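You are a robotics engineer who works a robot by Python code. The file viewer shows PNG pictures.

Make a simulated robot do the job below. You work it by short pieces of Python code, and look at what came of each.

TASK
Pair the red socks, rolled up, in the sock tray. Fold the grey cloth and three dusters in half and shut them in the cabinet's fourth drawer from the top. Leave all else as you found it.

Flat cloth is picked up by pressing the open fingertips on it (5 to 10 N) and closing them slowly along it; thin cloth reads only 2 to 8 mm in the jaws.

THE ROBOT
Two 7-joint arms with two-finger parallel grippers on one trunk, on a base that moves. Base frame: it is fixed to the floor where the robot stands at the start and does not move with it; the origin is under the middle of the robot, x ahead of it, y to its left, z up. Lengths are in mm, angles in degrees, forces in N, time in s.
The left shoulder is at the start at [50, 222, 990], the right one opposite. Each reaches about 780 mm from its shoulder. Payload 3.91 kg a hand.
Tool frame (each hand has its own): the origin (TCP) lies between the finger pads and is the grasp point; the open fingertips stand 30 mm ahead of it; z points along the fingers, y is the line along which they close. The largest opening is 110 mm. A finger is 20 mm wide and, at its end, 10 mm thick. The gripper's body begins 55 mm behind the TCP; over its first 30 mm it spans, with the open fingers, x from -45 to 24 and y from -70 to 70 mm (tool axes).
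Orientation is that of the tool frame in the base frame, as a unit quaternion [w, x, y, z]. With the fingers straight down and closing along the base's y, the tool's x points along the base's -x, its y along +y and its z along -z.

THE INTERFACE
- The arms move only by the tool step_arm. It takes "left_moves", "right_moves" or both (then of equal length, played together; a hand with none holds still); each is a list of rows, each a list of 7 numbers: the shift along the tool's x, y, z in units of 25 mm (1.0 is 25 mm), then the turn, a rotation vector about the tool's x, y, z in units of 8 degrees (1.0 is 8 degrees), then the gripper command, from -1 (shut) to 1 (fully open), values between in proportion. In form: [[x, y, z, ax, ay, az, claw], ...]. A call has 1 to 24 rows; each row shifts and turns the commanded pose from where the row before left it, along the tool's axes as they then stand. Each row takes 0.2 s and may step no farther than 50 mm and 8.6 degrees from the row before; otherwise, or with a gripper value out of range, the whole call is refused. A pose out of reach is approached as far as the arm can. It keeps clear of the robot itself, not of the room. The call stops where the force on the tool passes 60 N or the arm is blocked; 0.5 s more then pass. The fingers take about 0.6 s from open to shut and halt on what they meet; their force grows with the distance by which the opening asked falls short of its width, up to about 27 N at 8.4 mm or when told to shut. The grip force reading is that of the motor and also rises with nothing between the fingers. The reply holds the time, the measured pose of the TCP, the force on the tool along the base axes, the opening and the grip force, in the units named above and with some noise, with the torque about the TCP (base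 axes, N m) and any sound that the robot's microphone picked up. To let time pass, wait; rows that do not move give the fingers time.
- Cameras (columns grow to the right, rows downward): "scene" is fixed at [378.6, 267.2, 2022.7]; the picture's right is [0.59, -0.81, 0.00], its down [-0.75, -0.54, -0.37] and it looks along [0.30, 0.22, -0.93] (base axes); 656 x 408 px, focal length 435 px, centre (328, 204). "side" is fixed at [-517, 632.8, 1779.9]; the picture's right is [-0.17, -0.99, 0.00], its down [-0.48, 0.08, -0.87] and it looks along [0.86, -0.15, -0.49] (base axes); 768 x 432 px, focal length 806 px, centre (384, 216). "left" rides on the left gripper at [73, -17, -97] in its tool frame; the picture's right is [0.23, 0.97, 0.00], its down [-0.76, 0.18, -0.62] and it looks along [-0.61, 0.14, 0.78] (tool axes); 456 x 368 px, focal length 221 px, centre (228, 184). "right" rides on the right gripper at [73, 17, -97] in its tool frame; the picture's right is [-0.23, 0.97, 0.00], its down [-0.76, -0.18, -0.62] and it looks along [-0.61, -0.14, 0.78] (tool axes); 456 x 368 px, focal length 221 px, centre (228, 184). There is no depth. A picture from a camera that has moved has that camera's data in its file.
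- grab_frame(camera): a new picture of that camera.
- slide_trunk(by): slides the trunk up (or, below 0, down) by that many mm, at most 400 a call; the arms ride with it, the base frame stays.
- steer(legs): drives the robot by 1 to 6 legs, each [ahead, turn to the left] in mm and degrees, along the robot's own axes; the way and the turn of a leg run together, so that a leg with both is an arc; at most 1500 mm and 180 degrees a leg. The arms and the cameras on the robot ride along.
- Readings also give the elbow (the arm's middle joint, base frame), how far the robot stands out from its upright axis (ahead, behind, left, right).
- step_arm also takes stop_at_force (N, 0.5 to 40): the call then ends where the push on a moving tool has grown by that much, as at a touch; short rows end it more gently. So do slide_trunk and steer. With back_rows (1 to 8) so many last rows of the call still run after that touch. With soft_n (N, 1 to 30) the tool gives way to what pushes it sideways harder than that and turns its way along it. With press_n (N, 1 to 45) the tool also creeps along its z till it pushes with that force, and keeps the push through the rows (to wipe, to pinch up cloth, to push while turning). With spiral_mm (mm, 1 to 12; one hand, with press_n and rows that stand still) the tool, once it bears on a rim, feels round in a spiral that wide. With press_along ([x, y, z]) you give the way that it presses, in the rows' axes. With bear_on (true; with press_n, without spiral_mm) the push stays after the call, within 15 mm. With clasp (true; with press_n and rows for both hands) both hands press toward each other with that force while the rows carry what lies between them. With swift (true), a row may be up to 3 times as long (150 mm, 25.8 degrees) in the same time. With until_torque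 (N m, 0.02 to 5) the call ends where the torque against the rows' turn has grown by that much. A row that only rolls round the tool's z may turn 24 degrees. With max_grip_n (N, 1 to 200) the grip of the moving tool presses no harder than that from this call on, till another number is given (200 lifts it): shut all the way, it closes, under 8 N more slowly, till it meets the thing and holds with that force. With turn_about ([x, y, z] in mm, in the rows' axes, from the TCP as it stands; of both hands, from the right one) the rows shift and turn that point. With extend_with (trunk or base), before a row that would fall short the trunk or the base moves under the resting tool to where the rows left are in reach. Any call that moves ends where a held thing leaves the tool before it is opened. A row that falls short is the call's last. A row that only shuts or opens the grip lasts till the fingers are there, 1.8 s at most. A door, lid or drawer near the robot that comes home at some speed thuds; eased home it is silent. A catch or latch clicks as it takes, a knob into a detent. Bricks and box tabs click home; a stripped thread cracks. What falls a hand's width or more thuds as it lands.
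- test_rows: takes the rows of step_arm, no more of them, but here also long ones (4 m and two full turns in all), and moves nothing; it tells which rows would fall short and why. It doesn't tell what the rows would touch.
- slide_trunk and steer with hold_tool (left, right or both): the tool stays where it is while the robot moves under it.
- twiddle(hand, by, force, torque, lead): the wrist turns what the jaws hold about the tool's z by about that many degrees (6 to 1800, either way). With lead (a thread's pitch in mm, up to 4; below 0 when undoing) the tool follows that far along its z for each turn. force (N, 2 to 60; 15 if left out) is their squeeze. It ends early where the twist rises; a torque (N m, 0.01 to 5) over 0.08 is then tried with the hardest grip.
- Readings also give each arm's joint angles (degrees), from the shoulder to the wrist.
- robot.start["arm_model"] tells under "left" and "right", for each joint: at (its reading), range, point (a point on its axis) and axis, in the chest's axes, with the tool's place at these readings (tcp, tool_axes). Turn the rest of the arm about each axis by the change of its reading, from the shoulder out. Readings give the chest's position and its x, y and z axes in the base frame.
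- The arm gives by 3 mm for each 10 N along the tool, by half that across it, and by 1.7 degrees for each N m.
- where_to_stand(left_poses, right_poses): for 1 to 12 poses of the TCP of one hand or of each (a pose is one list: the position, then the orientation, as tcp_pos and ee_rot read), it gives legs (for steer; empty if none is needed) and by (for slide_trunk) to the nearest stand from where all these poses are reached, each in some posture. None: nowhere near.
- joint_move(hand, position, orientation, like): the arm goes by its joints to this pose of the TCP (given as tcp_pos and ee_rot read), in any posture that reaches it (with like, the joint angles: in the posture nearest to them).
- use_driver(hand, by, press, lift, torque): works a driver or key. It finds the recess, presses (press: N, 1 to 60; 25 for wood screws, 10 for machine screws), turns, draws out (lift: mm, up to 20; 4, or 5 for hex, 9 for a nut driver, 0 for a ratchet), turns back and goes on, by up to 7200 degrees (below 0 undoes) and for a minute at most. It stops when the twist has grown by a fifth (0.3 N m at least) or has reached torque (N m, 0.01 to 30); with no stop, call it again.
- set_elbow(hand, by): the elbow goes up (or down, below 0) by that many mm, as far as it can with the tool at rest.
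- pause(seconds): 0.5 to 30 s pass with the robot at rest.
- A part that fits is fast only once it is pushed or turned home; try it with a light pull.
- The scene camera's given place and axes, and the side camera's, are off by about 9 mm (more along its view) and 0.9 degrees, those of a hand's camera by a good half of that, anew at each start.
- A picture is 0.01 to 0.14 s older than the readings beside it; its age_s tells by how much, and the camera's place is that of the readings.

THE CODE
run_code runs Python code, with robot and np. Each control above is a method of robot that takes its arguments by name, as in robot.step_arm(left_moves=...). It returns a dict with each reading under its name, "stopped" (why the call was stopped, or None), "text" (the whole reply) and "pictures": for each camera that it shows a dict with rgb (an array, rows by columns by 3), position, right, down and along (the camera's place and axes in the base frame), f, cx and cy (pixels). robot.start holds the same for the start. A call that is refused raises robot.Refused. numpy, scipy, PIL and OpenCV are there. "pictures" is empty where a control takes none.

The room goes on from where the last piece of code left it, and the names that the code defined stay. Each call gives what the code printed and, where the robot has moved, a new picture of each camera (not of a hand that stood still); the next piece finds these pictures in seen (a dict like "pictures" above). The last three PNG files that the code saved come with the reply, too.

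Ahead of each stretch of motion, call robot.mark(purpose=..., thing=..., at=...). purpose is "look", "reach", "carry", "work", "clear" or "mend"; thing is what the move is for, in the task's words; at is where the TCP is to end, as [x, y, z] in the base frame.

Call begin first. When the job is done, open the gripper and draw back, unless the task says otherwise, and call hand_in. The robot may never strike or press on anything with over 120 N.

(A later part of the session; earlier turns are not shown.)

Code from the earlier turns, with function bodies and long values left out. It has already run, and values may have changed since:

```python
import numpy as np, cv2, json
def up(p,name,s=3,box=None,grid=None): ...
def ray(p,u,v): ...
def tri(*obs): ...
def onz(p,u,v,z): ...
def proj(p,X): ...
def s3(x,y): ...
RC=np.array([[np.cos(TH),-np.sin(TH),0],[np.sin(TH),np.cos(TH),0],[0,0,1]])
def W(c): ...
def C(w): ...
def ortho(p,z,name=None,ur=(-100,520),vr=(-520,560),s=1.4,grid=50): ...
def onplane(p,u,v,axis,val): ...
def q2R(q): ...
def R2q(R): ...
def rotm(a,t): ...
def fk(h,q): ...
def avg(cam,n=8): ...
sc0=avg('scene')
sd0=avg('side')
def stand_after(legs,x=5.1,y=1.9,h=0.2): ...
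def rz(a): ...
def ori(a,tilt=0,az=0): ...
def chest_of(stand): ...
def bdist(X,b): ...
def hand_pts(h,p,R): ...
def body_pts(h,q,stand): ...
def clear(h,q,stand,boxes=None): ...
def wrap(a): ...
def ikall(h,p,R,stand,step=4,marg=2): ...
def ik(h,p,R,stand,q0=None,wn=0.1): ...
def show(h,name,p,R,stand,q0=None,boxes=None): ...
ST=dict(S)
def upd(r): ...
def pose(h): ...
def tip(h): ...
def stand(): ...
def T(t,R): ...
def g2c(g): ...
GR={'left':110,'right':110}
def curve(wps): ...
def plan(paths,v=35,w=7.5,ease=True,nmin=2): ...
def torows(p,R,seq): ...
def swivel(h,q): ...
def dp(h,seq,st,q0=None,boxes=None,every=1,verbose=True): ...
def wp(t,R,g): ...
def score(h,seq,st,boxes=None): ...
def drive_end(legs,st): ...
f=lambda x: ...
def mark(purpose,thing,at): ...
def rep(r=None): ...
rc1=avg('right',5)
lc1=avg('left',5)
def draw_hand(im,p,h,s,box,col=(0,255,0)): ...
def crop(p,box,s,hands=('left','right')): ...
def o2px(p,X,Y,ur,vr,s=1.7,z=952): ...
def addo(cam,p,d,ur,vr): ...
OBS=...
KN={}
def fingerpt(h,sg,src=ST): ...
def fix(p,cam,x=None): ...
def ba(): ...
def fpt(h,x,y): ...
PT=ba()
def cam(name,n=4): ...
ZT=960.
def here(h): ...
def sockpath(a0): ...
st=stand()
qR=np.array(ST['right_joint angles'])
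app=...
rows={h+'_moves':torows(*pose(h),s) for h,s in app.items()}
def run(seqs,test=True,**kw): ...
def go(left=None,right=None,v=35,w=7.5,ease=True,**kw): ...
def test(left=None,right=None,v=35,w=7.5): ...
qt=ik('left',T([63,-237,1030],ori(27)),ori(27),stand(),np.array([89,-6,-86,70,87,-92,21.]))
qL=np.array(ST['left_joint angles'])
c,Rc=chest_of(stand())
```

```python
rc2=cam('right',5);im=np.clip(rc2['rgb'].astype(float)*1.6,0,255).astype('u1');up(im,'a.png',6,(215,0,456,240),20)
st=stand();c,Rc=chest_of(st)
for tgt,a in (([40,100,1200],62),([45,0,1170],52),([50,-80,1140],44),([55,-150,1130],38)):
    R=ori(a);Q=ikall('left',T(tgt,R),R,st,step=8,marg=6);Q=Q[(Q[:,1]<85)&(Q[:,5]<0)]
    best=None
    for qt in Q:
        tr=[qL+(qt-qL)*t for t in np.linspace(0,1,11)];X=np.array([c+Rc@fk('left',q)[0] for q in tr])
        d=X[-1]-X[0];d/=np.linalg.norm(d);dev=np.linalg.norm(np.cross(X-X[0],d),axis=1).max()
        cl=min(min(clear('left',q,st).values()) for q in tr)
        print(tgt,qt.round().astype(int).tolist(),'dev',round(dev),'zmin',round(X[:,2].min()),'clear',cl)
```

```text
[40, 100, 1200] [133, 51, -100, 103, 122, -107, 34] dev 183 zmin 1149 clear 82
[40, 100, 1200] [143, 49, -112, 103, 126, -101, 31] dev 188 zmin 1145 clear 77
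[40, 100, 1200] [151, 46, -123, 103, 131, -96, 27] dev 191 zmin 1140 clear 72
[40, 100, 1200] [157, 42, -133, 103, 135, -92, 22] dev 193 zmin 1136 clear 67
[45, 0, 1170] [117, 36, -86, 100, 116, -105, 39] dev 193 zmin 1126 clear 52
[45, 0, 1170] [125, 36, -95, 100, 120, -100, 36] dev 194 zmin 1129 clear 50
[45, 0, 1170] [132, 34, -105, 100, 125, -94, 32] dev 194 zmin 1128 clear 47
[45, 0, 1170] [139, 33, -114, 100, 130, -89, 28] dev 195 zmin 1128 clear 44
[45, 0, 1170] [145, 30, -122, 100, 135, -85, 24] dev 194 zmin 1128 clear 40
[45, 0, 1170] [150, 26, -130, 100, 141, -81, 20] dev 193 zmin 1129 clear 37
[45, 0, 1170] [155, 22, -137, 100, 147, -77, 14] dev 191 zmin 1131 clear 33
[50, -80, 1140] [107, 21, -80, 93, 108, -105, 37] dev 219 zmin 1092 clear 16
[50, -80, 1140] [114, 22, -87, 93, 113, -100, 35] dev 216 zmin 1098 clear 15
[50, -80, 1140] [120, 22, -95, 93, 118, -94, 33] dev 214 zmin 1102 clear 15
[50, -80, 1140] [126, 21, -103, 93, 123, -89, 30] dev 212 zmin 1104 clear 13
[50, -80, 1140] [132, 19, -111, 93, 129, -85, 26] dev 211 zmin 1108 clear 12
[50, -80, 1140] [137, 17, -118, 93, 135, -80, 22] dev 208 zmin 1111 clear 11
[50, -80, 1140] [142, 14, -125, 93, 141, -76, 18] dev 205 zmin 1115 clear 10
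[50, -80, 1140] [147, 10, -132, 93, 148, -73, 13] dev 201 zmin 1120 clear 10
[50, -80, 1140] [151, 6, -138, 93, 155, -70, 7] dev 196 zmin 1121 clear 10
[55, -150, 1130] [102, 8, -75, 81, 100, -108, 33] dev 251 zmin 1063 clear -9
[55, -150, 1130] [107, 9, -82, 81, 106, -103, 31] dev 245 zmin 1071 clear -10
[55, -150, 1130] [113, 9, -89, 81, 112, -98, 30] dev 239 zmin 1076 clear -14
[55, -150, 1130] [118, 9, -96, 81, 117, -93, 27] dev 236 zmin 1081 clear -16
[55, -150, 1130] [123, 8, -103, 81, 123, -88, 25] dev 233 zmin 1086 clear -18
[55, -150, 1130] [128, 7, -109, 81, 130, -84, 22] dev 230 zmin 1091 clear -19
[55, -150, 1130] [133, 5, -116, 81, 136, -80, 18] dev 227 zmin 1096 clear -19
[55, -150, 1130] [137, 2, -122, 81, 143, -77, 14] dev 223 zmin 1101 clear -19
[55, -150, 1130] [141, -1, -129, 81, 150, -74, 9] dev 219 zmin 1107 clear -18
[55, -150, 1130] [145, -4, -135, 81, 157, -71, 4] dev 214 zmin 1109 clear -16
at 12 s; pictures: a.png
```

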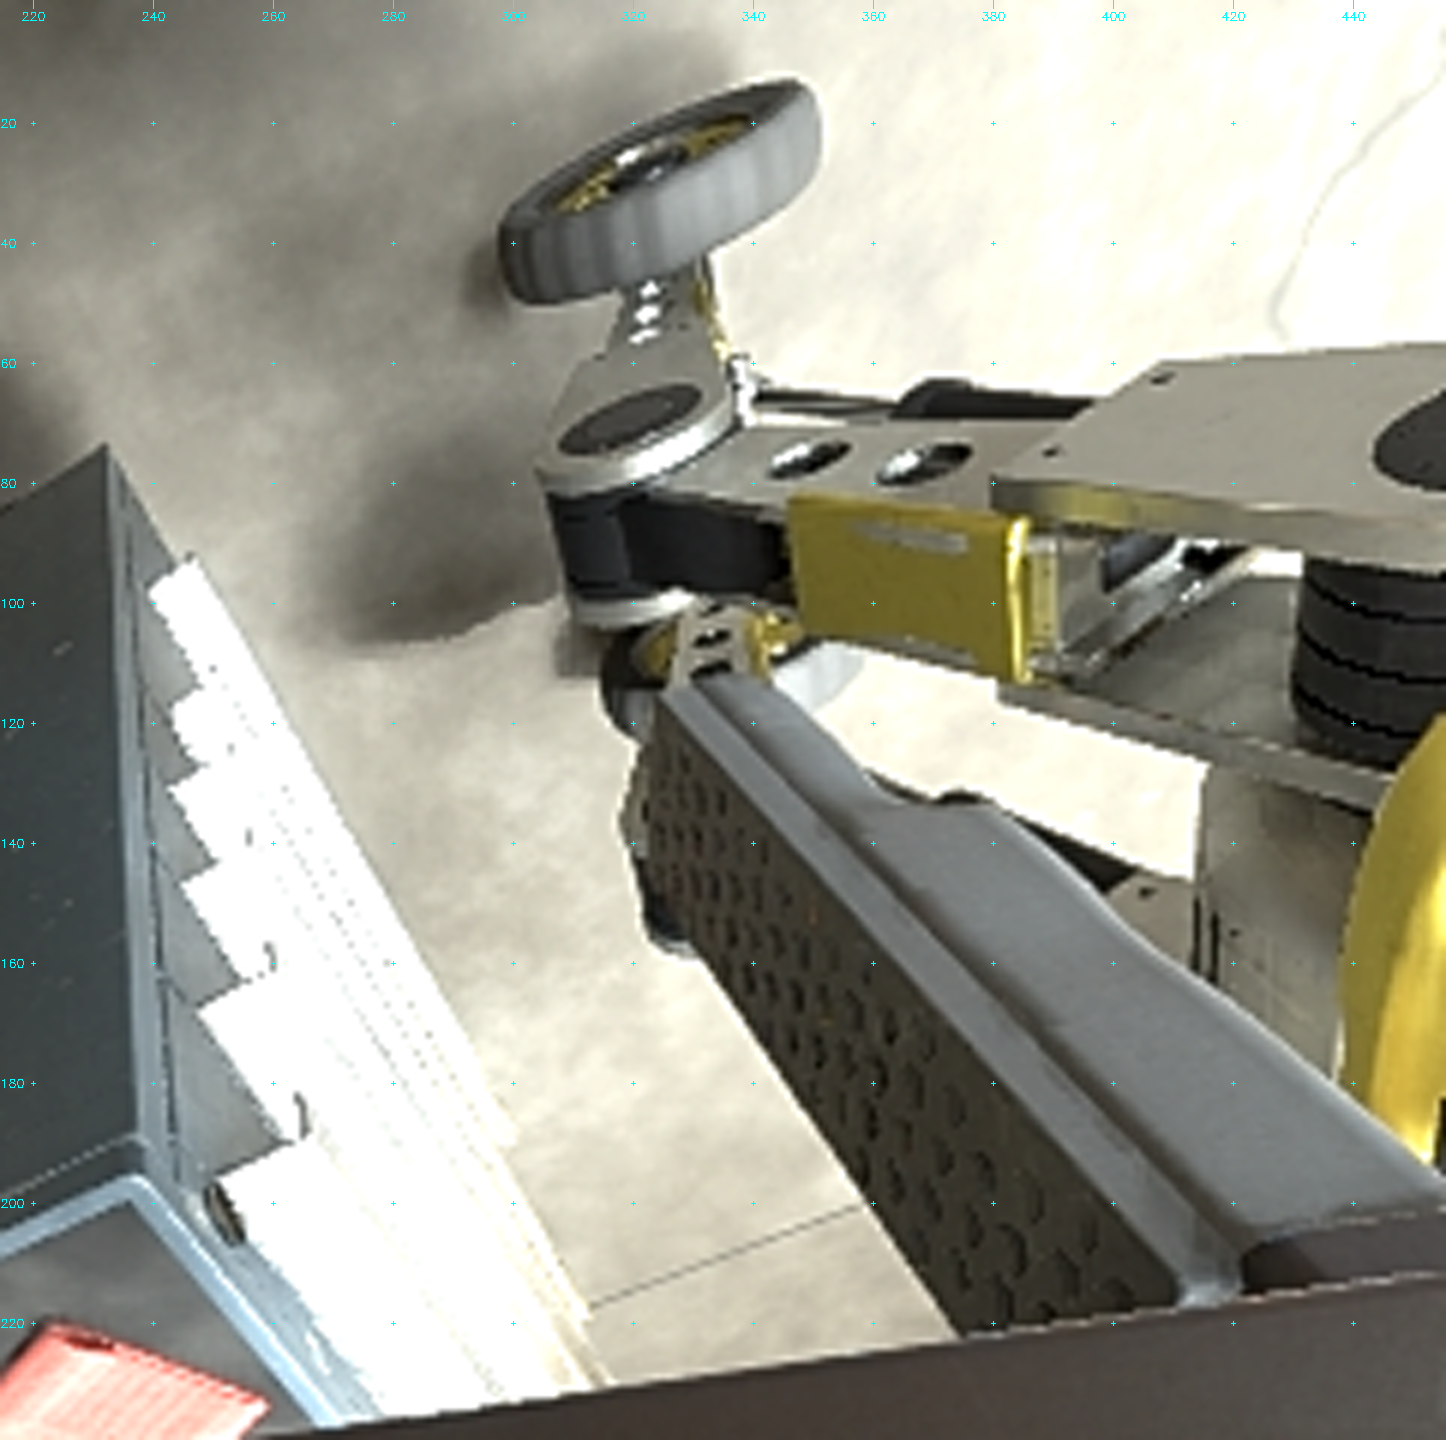

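```python
def jm(h,tcp,R,like):
    r=robot.joint_move(hand=h,position=[float(x) for x in W(tcp)],orientation=R2q(RC@R),like=[float(x) for x in like]);rep(r);return r
mark('reach','right red sock',[63,-237,995])
R=ori(52);p=T([30,10,1165],R);qt=ik('left',p,R,stand(),np.array([117,36,-86,100,116,-105,39.]),wn=0)
jm('left',p,R,qt)
go(left=[wp([55,-170,1060],ori(35),60),wp([63,-237,980],ori(27),44)])
```

```text
stopped: None | t 16.5 | sound None
l tip [30.2, 10.1, 1165.4] z [-0.0, -0.0, -1.0] y [0.62, 0.79, -0.0] F [0.2, 1.0, 2.0] gap 110.2 0.0 q [116, 38, -83, 105, 116, -106, 41] el [-40, 276, 1299]
r tip [-80.0, -479.8, 1120.1] z [0.0, -0.0, -1.0] y [-0.94, 0.34, -0.0] F [0.8, 1.5, 1.5] gap 110.2 0.0 q [142, 80, -116, 116, 109, -109, -40] el [-325, -596, 1242]
stand [-359.1, -76.0, -7.5, 1190.5]
stopped: None | t 19.2 | sound None
["left joints allow a turn about the tool's z of: [190.0, -170.0]"]
l tip [63.4, -236.4, 978.4] z [0.0, -0.0, -1.0] y [0.89, 0.45, 0.0] F [-0.8, 1.3, 1.5] gap 42.8 0.2 q [97, -7, -98, 68, 100, -84, 18] el [1, 45, 1224]
r tip [-79.9, -479.7, 1120.1] z [0.0, -0.0, -1.0] y [-0.94, 0.34, -0.0] F [0.5, 1.7, 1.3] gap 110.2 0.0 q [142, 79, -116, 115, 109, -109, -40] el [-325, -596, 1241]
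stand [-359.1, -76.0, -7.5, 1189.8]
at 19 s; pictures: scene, left, side
```

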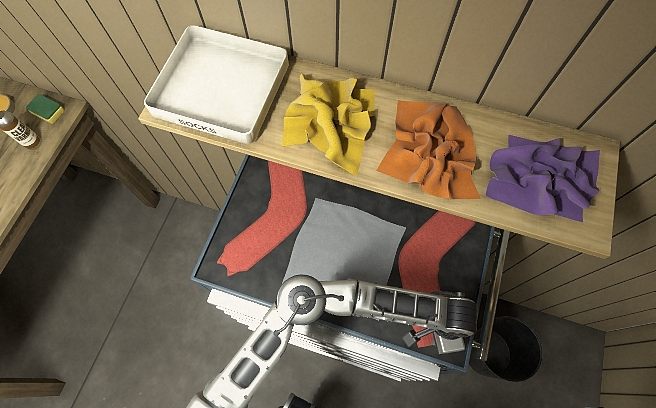

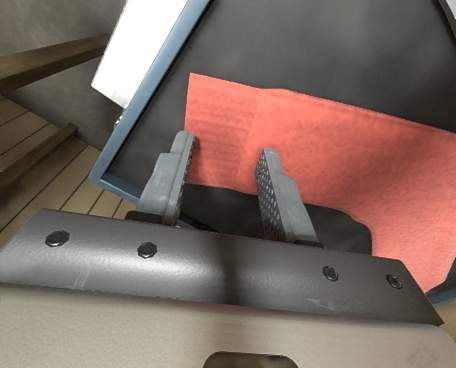

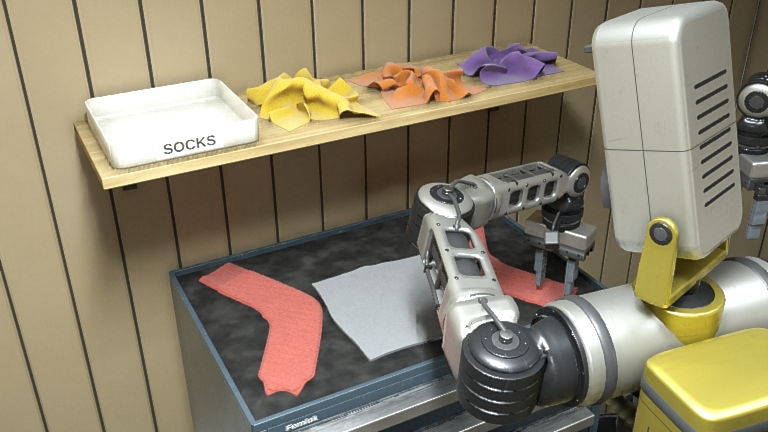

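```python
mark('reach','right red sock',[63,-237,993])
r=robot.step_arm(left_moves=[[0,0,0.3,0,0,0,g2c(44)]]+[[0,0,0,0,0,0,g2c(44)]]*4,press_n=7);rep(r)
Fz=ST['left_wrist_force'][2]
if abs(Fz)>4.5:
    r=robot.step_arm(left_moves=[[0,0,0,0,0,0,g2c(g)] for g in (38,32,26,20,14,8,0,0)],press_n=7);GR['left']=0;rep(r)
up(cam('left',3),'a.png',3,(80,40,400,280))
```

```text
stopped: None | t 20.5 | sound None
["left joints allow a turn about the tool's z of: [190.0, -170.0]"]
l tip [63.9, -236.3, 967.9] z [0.0, -0.0, -1.0] y [0.89, 0.46, 0.0] F [-1.2, 0.3, 2.4] gap 42.8 0.1 q [96, -7, -99, 68, 99, -83, 18] el [1, 44, 1218]
r tip [-79.9, -479.8, 1120.1] z [0.0, -0.0, -1.0] y [-0.94, 0.34, -0.0] F [0.5, 1.8, 1.4] gap 110.2 0.1 q [142, 79, -116, 115, 109, -109, -40] el [-325, -596, 1241]
stand [-359.0, -76.0, -7.5, 1189.8]
at 21 s; pictures: scene, left, side, a.png
```

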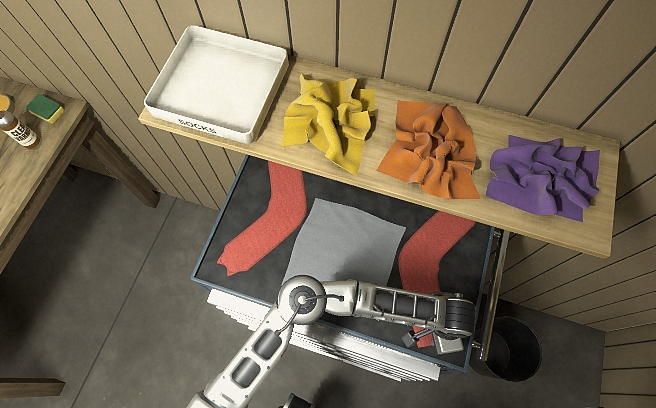

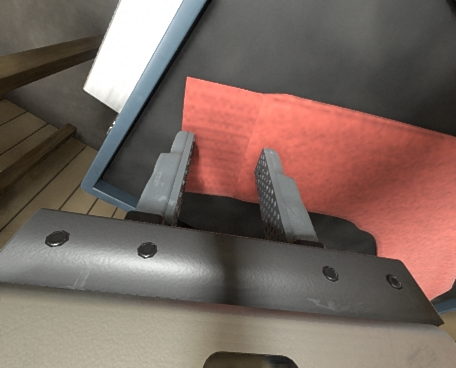

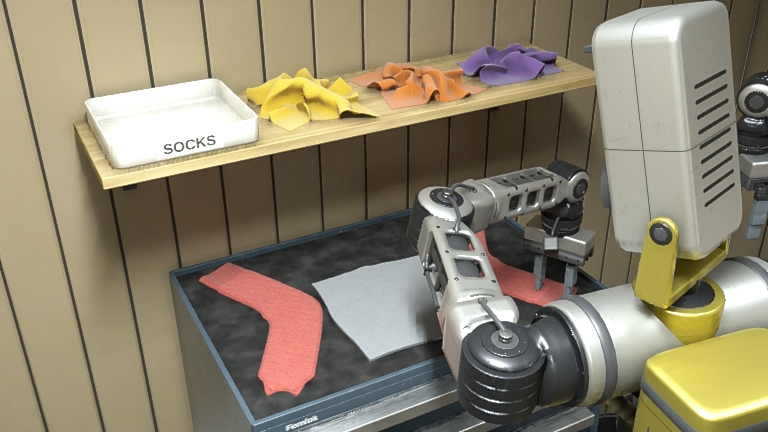

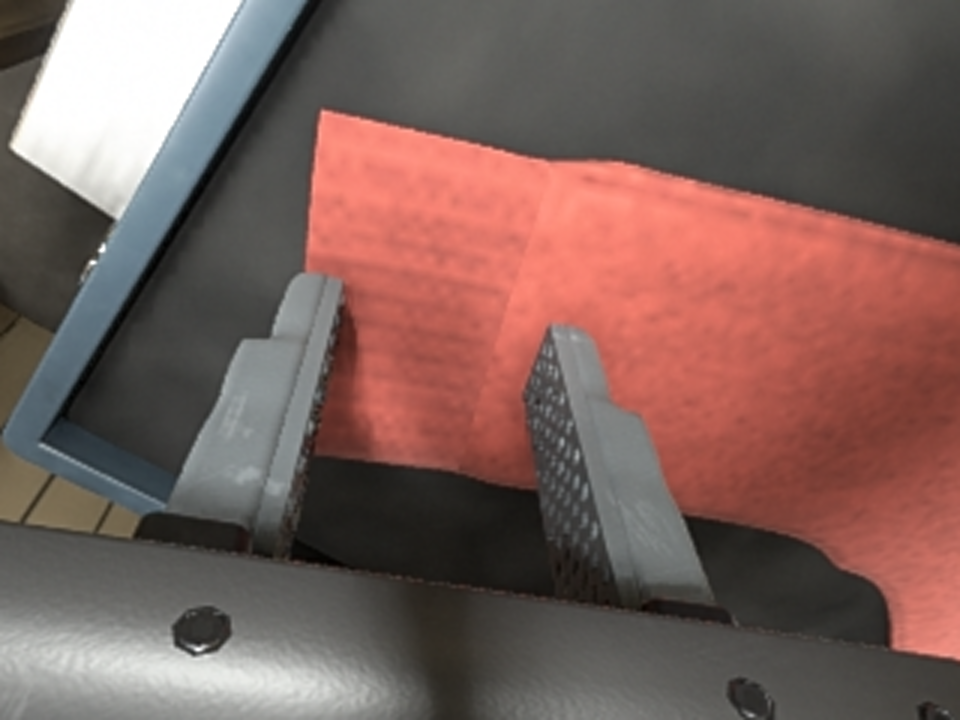

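```python
r=robot.step_arm(left_moves=[[0,0,0,0,0,0,g2c(44)]]*7,press_n=7);rep(r);print(r['text'])
Fz=ST['left_wrist_force'][2]
if abs(Fz)>6:
    r=robot.step_arm(left_moves=[[0,0,0,0,0,0,g2c(g)] for g in (38,32,26,20,14,8,0,0)],press_n=7);GR['left']=0;rep(r)
up(cam('left',3),'a.png',3,(80,40,400,280))
```

```text
stopped: None | t 22.2 | sound None
["left joints allow a turn about the tool's z of: [190.0, -170.0]"]
l tip [63.7, -236.4, 962.9] z [0.0, -0.0, -1.0] y [0.89, 0.46, 0.0] F [-0.1, 0.7, 5.6] gap 43.2 0.3 q [96, -7, -99, 68, 99, -83, 18] el [1, 44, 1215]
r tip [-80.1, -479.8, 1120.2] z [0.0, -0.0, -1.0] y [-0.94, 0.34, -0.0] F [0.5, 1.8, 1.3] gap 110.2 0.0 q [142, 79, -116, 115, 109, -109, -40] el [-325, -596, 1241]
stand [-359.2, -76.0, -7.5, 1189.9]
t: 22.2
left_tcp_pos: [607.1, 142.6, 992.9]
left_ee_rot: [0.001, 0.379, 0.925, 0.0]
left_wrist_force: [-0.3, 0.6, 5.6]
left_mean force: [-0.61, 0.3, 3.76]
left_moment: [-0.04, -0.1, -0.03]
left_finger_gap: 43.2
left_grasp_force: 0.3
left_joint angles: [95.5, -7.0, -99.2, 67.9, 98.9, -82.9, 18.5]
left_elbow: [460.0, 389.0, 1215.0]
right_tcp_pos: [547.0, -133.6, 1150.2]
right_ee_rot: [0.001, -0.697, 0.717, -0.002]
right_wrist_force: [-0.1, 1.9, 1.3]
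right_mean force: [-0.09, 1.92, 1.28]
right_moment: [-0.23, 0.0, 0.05]
right_finger_gap: 110.2
right_grasp_force: 0.0
right_joint angles: [141.6, 79.4, -115.7, 115.4, 109.0, -108.7, -40.5]
right_elbow: [351.0, -321.0, 1241.0]
left joints allow a turn about the tool's z of: [190.0, -170.0]
trunk travel left (down, up): [-432.0, 51.0]
robot x, y, heading: [155.2, 160.8, 10.9]
stands out: [500.0, 290.0, 290.0, 580.0]
chest position: [155.3, 162.1, 1189.9]
chest axes: [[0.9824, 0.1867, 0.0001], [-0.1867, 0.9824, 0.0], [-0.0001, 0.0, 1.0]]
at 22 s; pictures: scene, left, side, a.png
```

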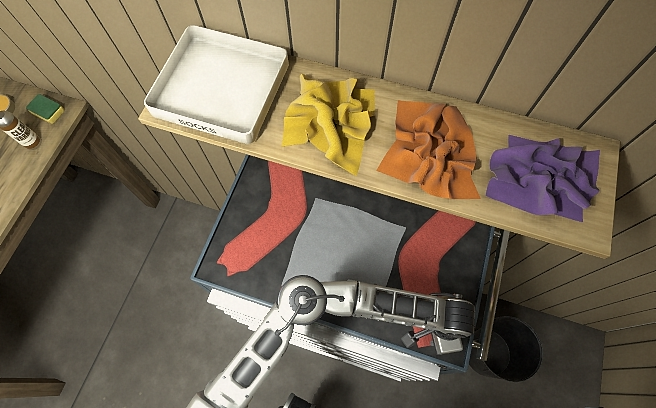

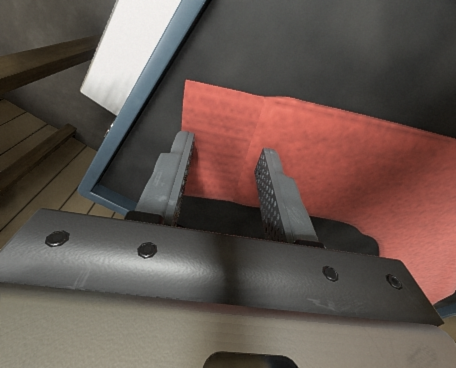

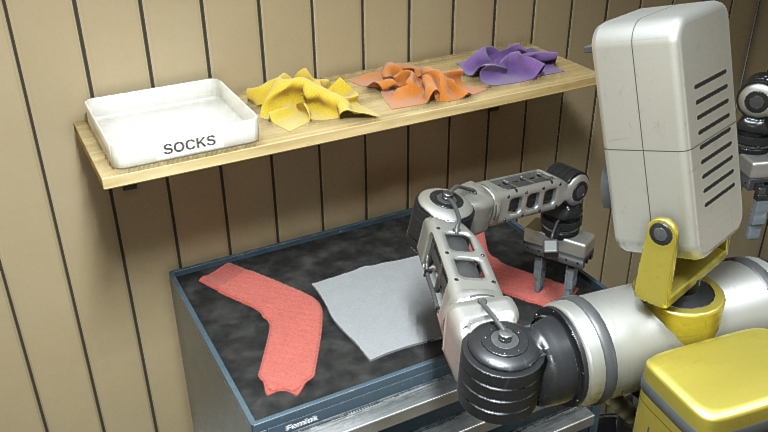

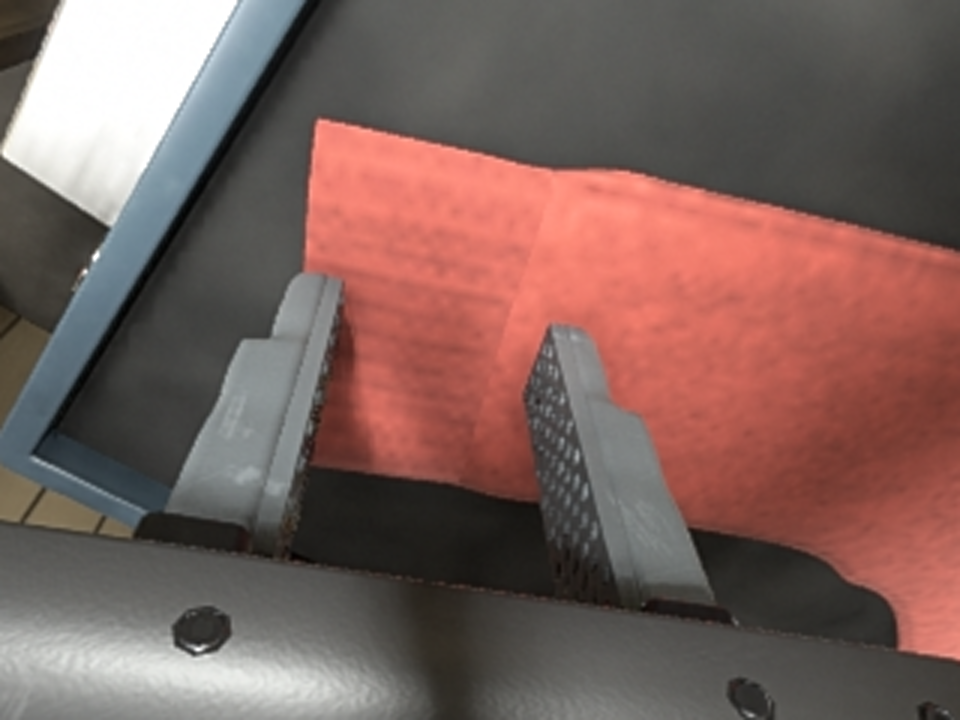

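```python
r=robot.step_arm(left_moves=[[0,0,0,0,0,0,g2c(g)] for g in (44,44,44,38,32,26,20,14,8,0,0)],press_n=9);GR['left']=0;rep(r)
up(cam('left',3),'a.png',3,(80,40,400,280))
```

```text
stopped: None | t 26.0 | sound None
["left joints allow a turn about the tool's z of: [190.0, -150.0]"]
l tip [63.4, -236.7, 962.4] z [0.0, 0.0, -1.0] y [0.89, 0.46, 0.01] F [-0.6, 0.7, 9.1] gap 3.4 17.7 q [95, -7, -99, 68, 99, -83, 19] el [1, 43, 1214]
r tip [-80.3, -479.5, 1120.4] z [0.0, -0.0, -1.0] y [-0.94, 0.34, -0.0] F [0.6, 1.8, 1.3] gap 110.2 0.1 q [142, 79, -116, 115, 109, -109, -40] el [-325, -596, 1241]
stand [-359.4, -75.7, -7.5, 1189.8]
at 26 s; pictures: scene, left, side, a.png
```

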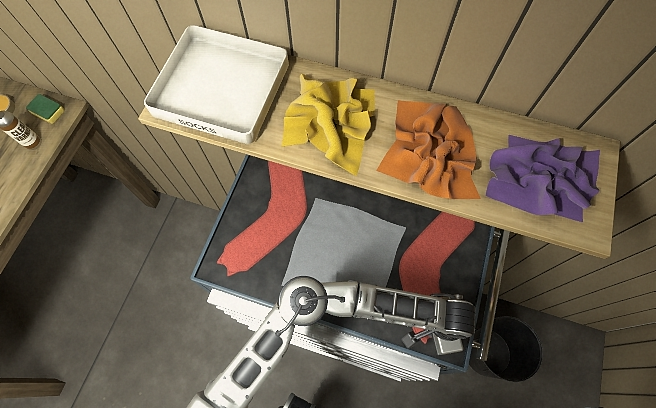

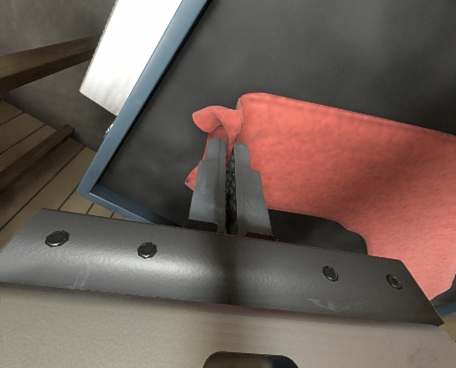

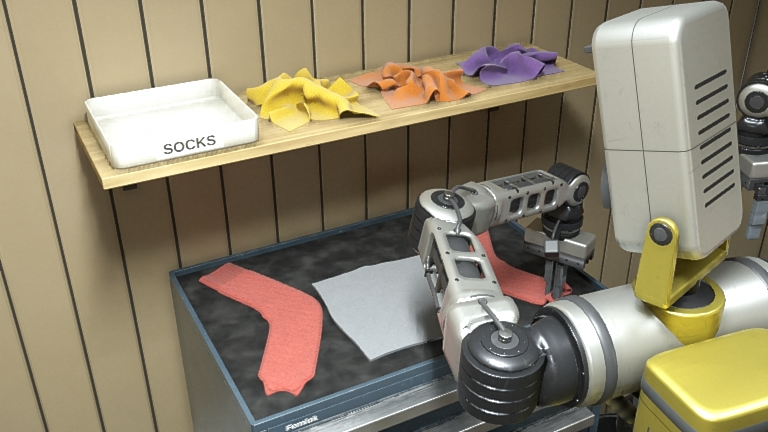

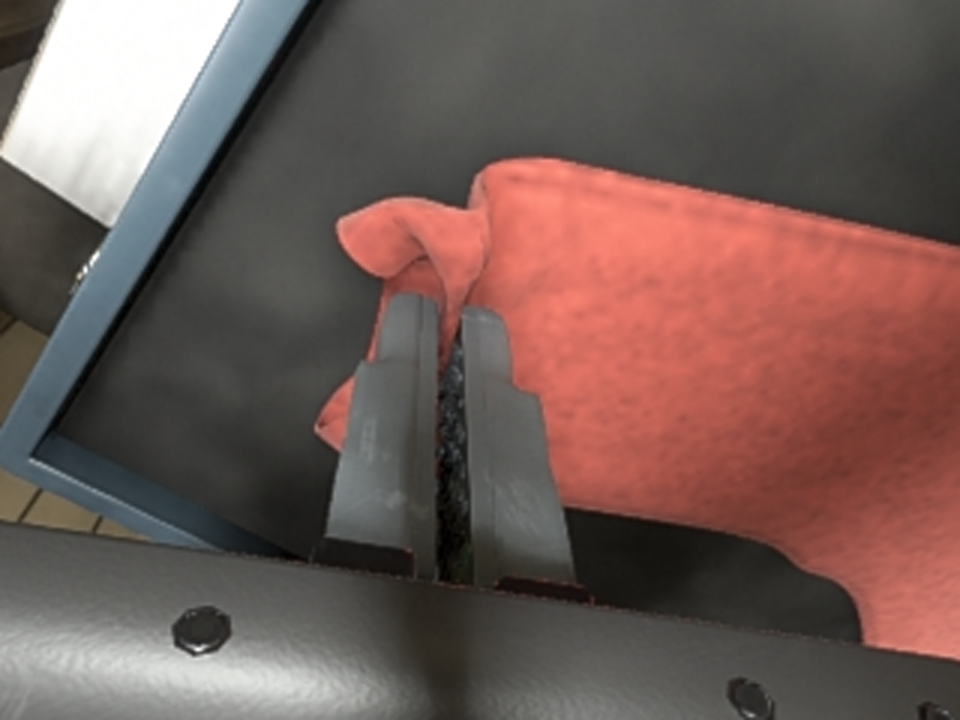

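```python
path=[wp([66,-235,1110],ori(42,10,-50),0),wp([60,-205,1300],ori(82,28,-50),0),wp([55,-70,1375],ori(142,35,-35),0),wp([50,175,1375],ori(193,48,5),0)]
seqs=test(left=path,v=32,w=7)
mark('carry','right red sock',path[-1][0])
r=run(seqs)
```

```text
29 rows: every row is in reach
stopped: None | t 33.2 | sound None
["left joints allow a turn about the tool's z of: [320.0, -10.0]"]
l tip [51.5, 175.1, 1374.6] z [0.74, 0.07, -0.67] y [-0.65, -0.19, -0.73] F [-0.5, -2.6, 2.7] gap 3.4 17.4 q [153, 60, -90, 109, 96, -108, 155] el [-174, 374, 1338]
r tip [-79.9, -479.8, 1120.1] z [0.0, -0.0, -1.0] y [-0.94, 0.34, -0.0] F [-0.5, 0.2, 1.6] gap 110.2 0.1 q [142, 79, -116, 115, 109, -109, -40] el [-325, -596, 1241]
stand [-359.0, -76.0, -7.5, 1190.0]
at 33 s; pictures: scene, left, side
```

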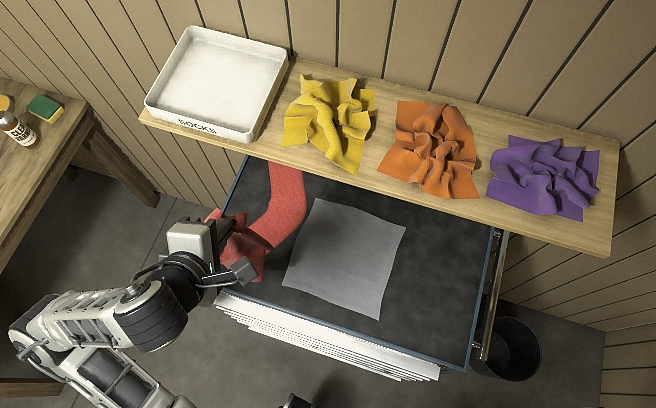

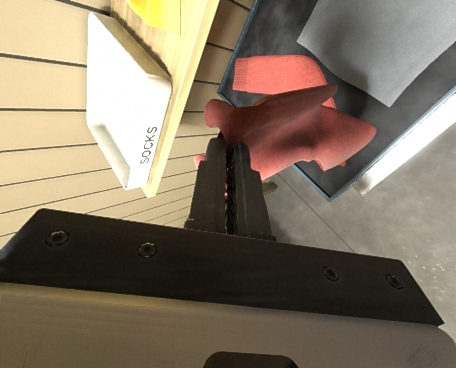

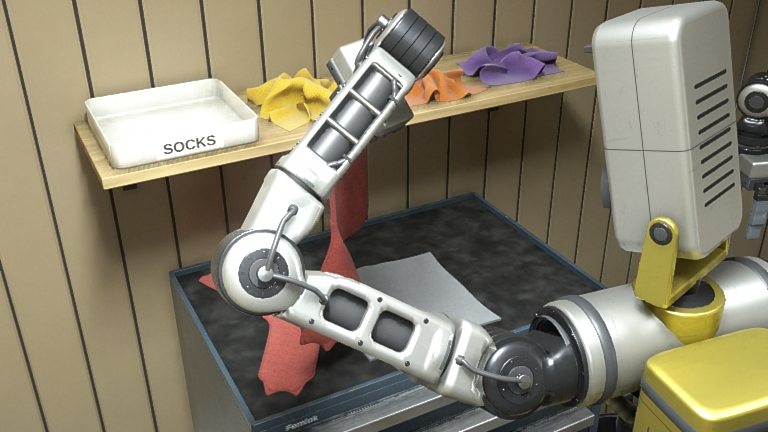

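```python
s_=cam('scene');d_=cam('side');l_=cam('left')
up(s_,'a.png',8,(180,170,320,310),10);up(d_,'b.png',4,(230,130,430,400),20);up(l_,'c.png',6,(180,40,400,200),10)
for z in (1375,1300,1200,1100,1000,962): print(z,proj(s_,W([51,175,z])).round(),proj(d_,W([51,175,z])).round(),proj(l_,W([51,175,z])).round())
```

```text
1375 [226. 225.] [338. 125.] [227. 153.]
1300 [236. 240.] [340. 176.] [285. 143.]
1200 [247. 256.] [343. 239.] [328. 136.]
1100 [255. 268.] [345. 298.] [353. 131.]
1000 [262. 279.] [347. 351.] [369. 129.]
962 [264. 282.] [347. 371.] [374. 128.]
at 35 s; pictures: a.png, b.png, c.png
```

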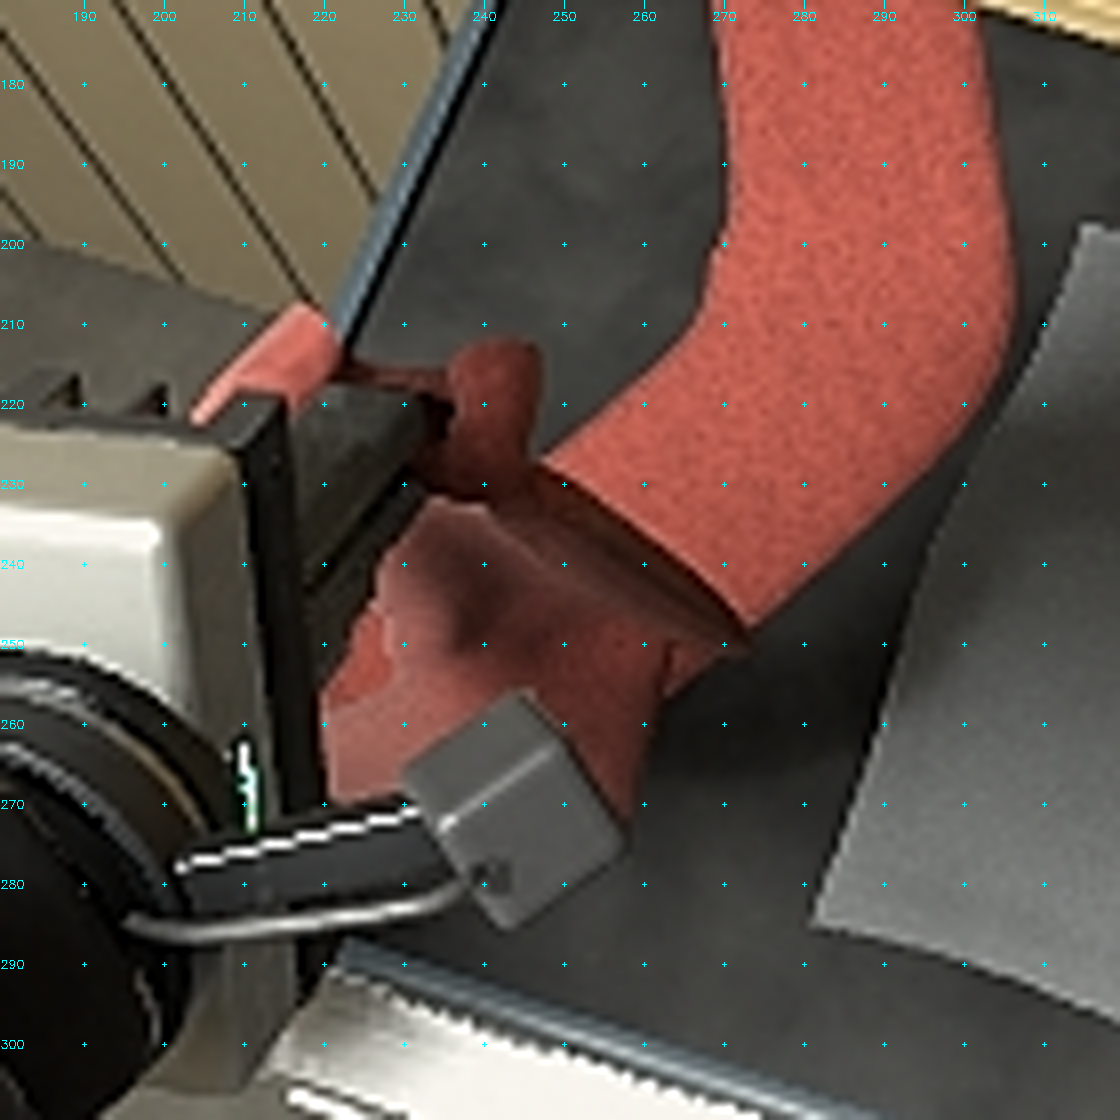

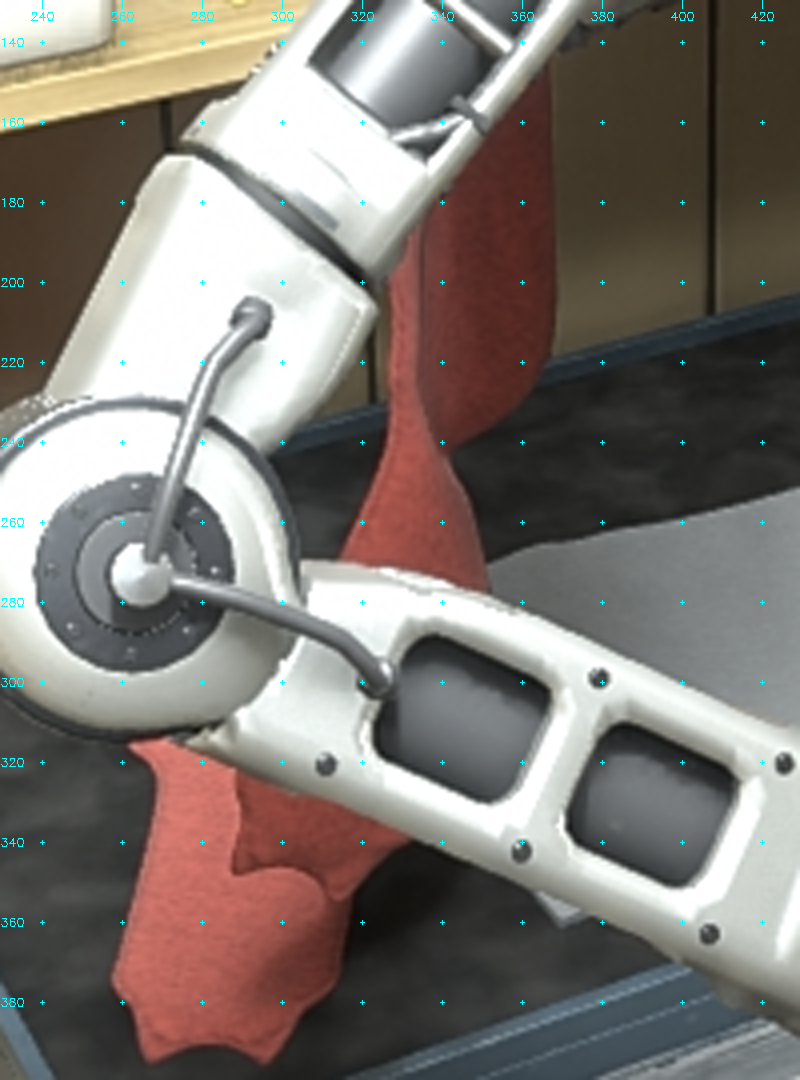

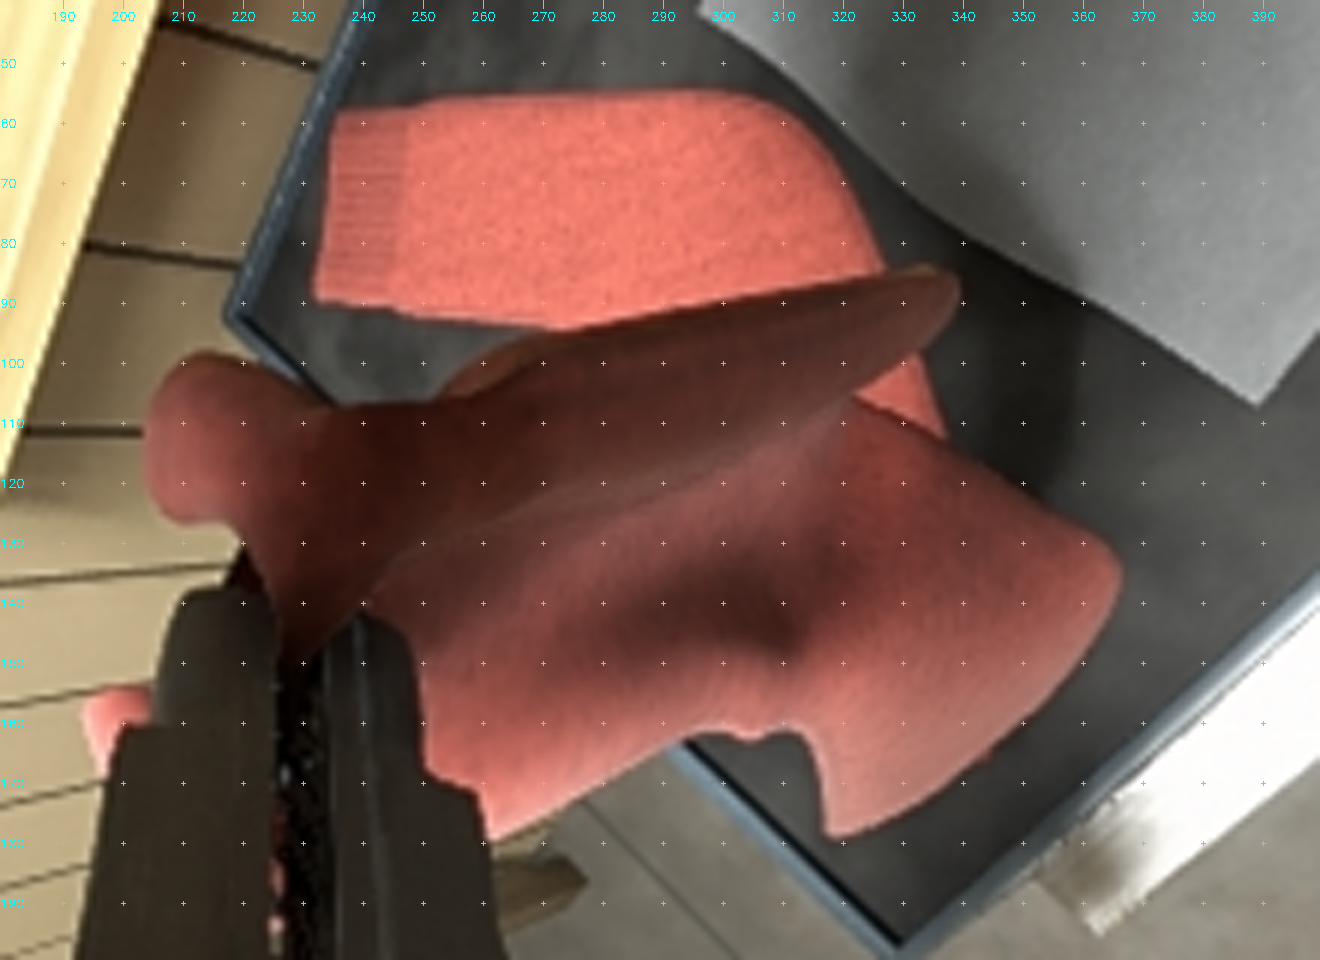

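```python
def ctri(*o):
    X,e=tri(*o);return C(X).round(),e
print('L shoulder',ctri((s_,221,269),(l_,318,179),(d_,288,324)))
print('R shoulder',ctri((l_,366,135),(d_,333,338)))
print('heel',ctri((s_,274,251),(l_,339,86),(d_,367,215)))
print('ankle',ctri((s_,227,246),(l_,303,162),(d_,327,228)))
for u in (20,40,60): print(u,onplane(d_,288,346,0,u),onplane(d_,314,355,0,u))
```

```text
L shoulder (array([  37.,  263., 1091.]), [16.9, 9.1, 7.9])
R shoulder (array([  48.,  189., 1030.]), [9.1, 9.1])
heel (array([  72.,  125., 1216.]), [0.3, 0.3, 0.1])
ankle (array([  46.,  205., 1232.]), [4.9, 1.6, 5.2])
20 [  20.   279.5 1071.1] [  20.   241.2 1040.3]
40 [  40.   272.6 1054.7] [  40.   233.4 1023.2]
60 [  60.   265.7 1038.2] [  60.   225.6 1006.1]
at 35 s; pictures: none, as the robot has not moved
```

```python
path=[wp([44,204,1335],ori(191,52,5),0),wp([66,209,1296],ori(190,57,5),0),wp([147,219,1220],ori(188,70,7),0),wp([237,229,1130],ori(188,79,8),0),wp([316,238,1052],ori(190,66,10),0),wp([372,245,998],ori(195,46,15),0)]
seqs=test(left=path,v=24,w=6)
dp('left',seqs['left'],stand(),np.array(ST['left_joint angles']),every=3);
```

```text
24 rows: every row is in reach
0 [25, 182, 1385] [150, 63, -86, 112, 95, -109, 154] sw 71 {}
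3 [33, 206, 1325] [133, 76, -73, 128, 85, -104, 152] sw 63 {}
6 [77, 211, 1271] [90, 82, -45, 136, 65, -93, 151] sw 68 {}
9 [127, 216, 1222] [49, 80, -23, 137, 41, -80, 152] sw 72 {}
12 [174, 221, 1171] [37, 77, -27, 131, 19, -69, 158] sw 76 {}
15 [223, 227, 1121] [25, 59, -17, 120, 8, -63, 146] sw 60 {}
18 [276, 232, 1075] [32, 47, -18, 105, 12, -63, 133] sw 49 {}
21 [329, 237, 1034] [46, 39, -24, 83, 19, -69, 125] sw 44 {'top': 43, 'handles': 45}
23 [351, 239, 1019] [55, 36, -30, 69, 24, -71, 123] sw 44 {'top': 45}
max joint step 18.0 min clear {'shelf': (63, 23), 'tray': (94, 23), 'top': (42, 20), 'handles': (41, 20), 'wall': (104, 23)}
at 35 s; pictures: scene, side
```

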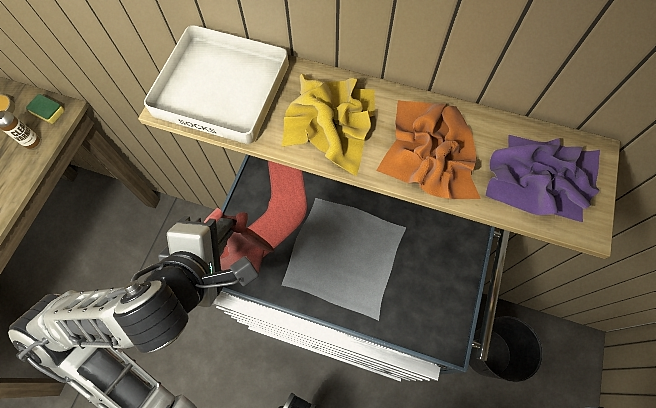

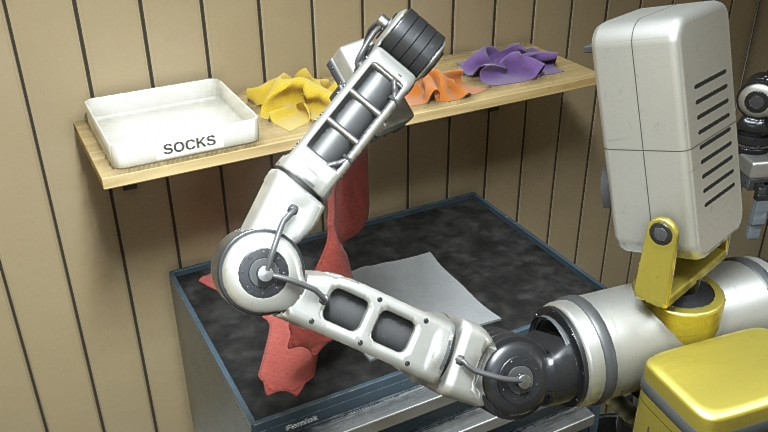

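```python
ims=[]
for i in range(8):
    r=robot.pause(seconds=0.7)
    a=robot.grab_frame(camera='side')['pictures']['side']['rgb'][290:400,250:360];b=robot.grab_frame(camera='left')['pictures']['left']['rgb'][80:190,280:390]
    ims.append(np.vstack([a,b]))
upd(r);print(ST['t'])
up(np.vstack([np.hstack(ims[:4]),np.hstack(ims[4:])]),'a.png',3)
```

```text
41.8
at 42 s; pictures: scene, side, a.png
```

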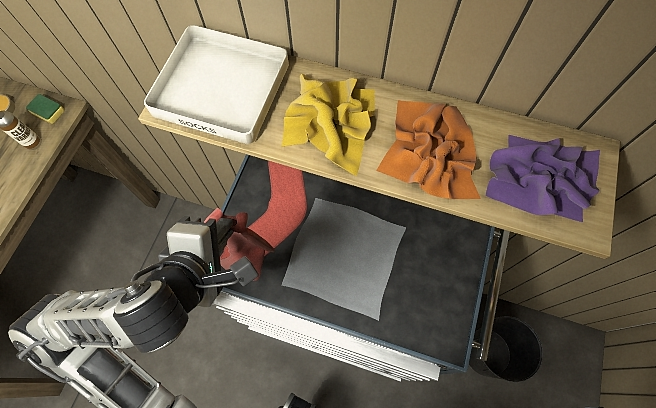

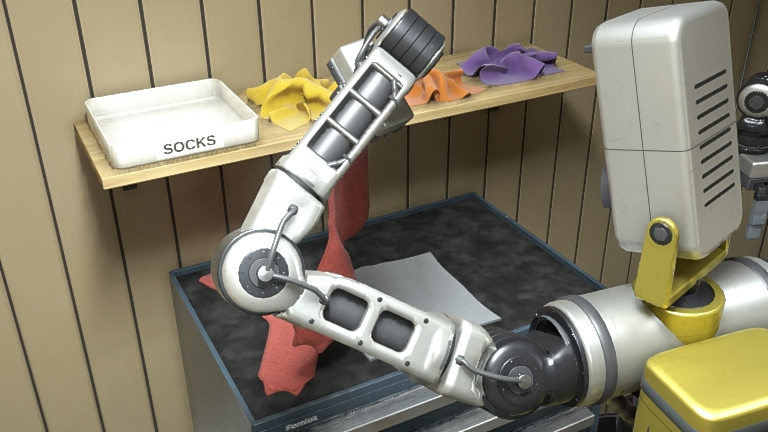

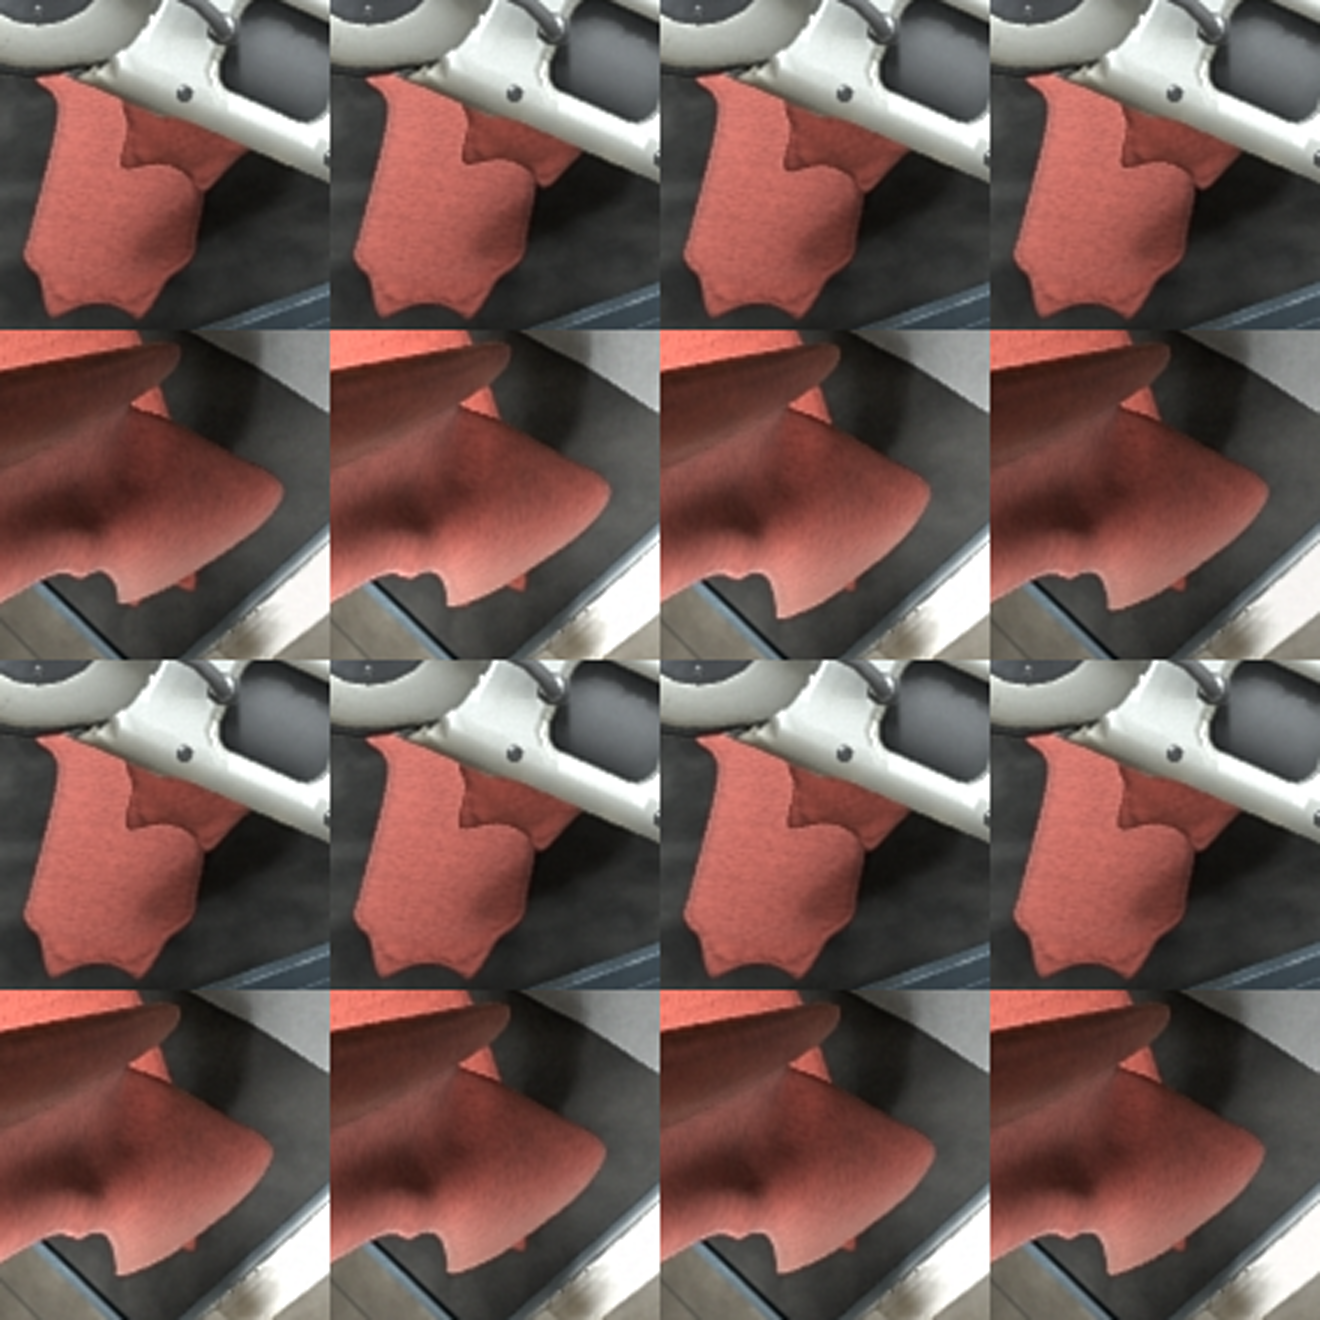

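```python
s_=cam('scene');d_=cam('side');l_=cam('left')
up(s_,'a.png',10,(200,230,290,310),10);up(d_,'b.png',10,(270,300,360,380),10);up(l_,'c.png',10,(290,100,390,190),10)
for u in (20,30,40,50,60):
    A=onplane(d_,292.5,345,0,u);B=onplane(d_,318.5,353.5,0,u);Sh=onplane(d_,292,322,0,u)
    print(u,A,B,'left',proj(l_,W(A)).round(),proj(l_,W(B)).round(),proj(l_,W(Sh)).round(),'scene',proj(s_,W(A)).round(),proj(s_,W(B)).round(),proj(s_,W(Sh)).round())
```

```text
20 [  20.   272.7 1070.3] [  20.   234.1 1040.4] left [331. 185.] [352. 167.] [323. 189.] scene [211. 271.] [230. 280.] [207. 267.]
30 [  30.   269.2 1062.1] [  30.   230.1 1031.8] left [330. 179.] [350. 161.] [322. 183.] scene [215. 269.] [234. 277.] [211. 264.]
40 [  40.   265.7 1053.9] [  40.   226.1 1023.3] left [329. 173.] [349. 155.] [321. 176.] scene [219. 266.] [238. 274.] [216. 261.]
50 [  50.   262.1 1045.7] [  50.   222.1 1014.7] left [327. 167.] [348. 150.] [320. 170.] scene [223. 263.] [242. 272.] [220. 259.]
60 [  60.   258.6 1037.4] [  60.   218.2 1006.1] left [326. 162.] [347. 144.] [318. 164.] scene [227. 260.] [246. 269.] [224. 256.]
at 42 s; pictures: a.png, b.png, c.png
```

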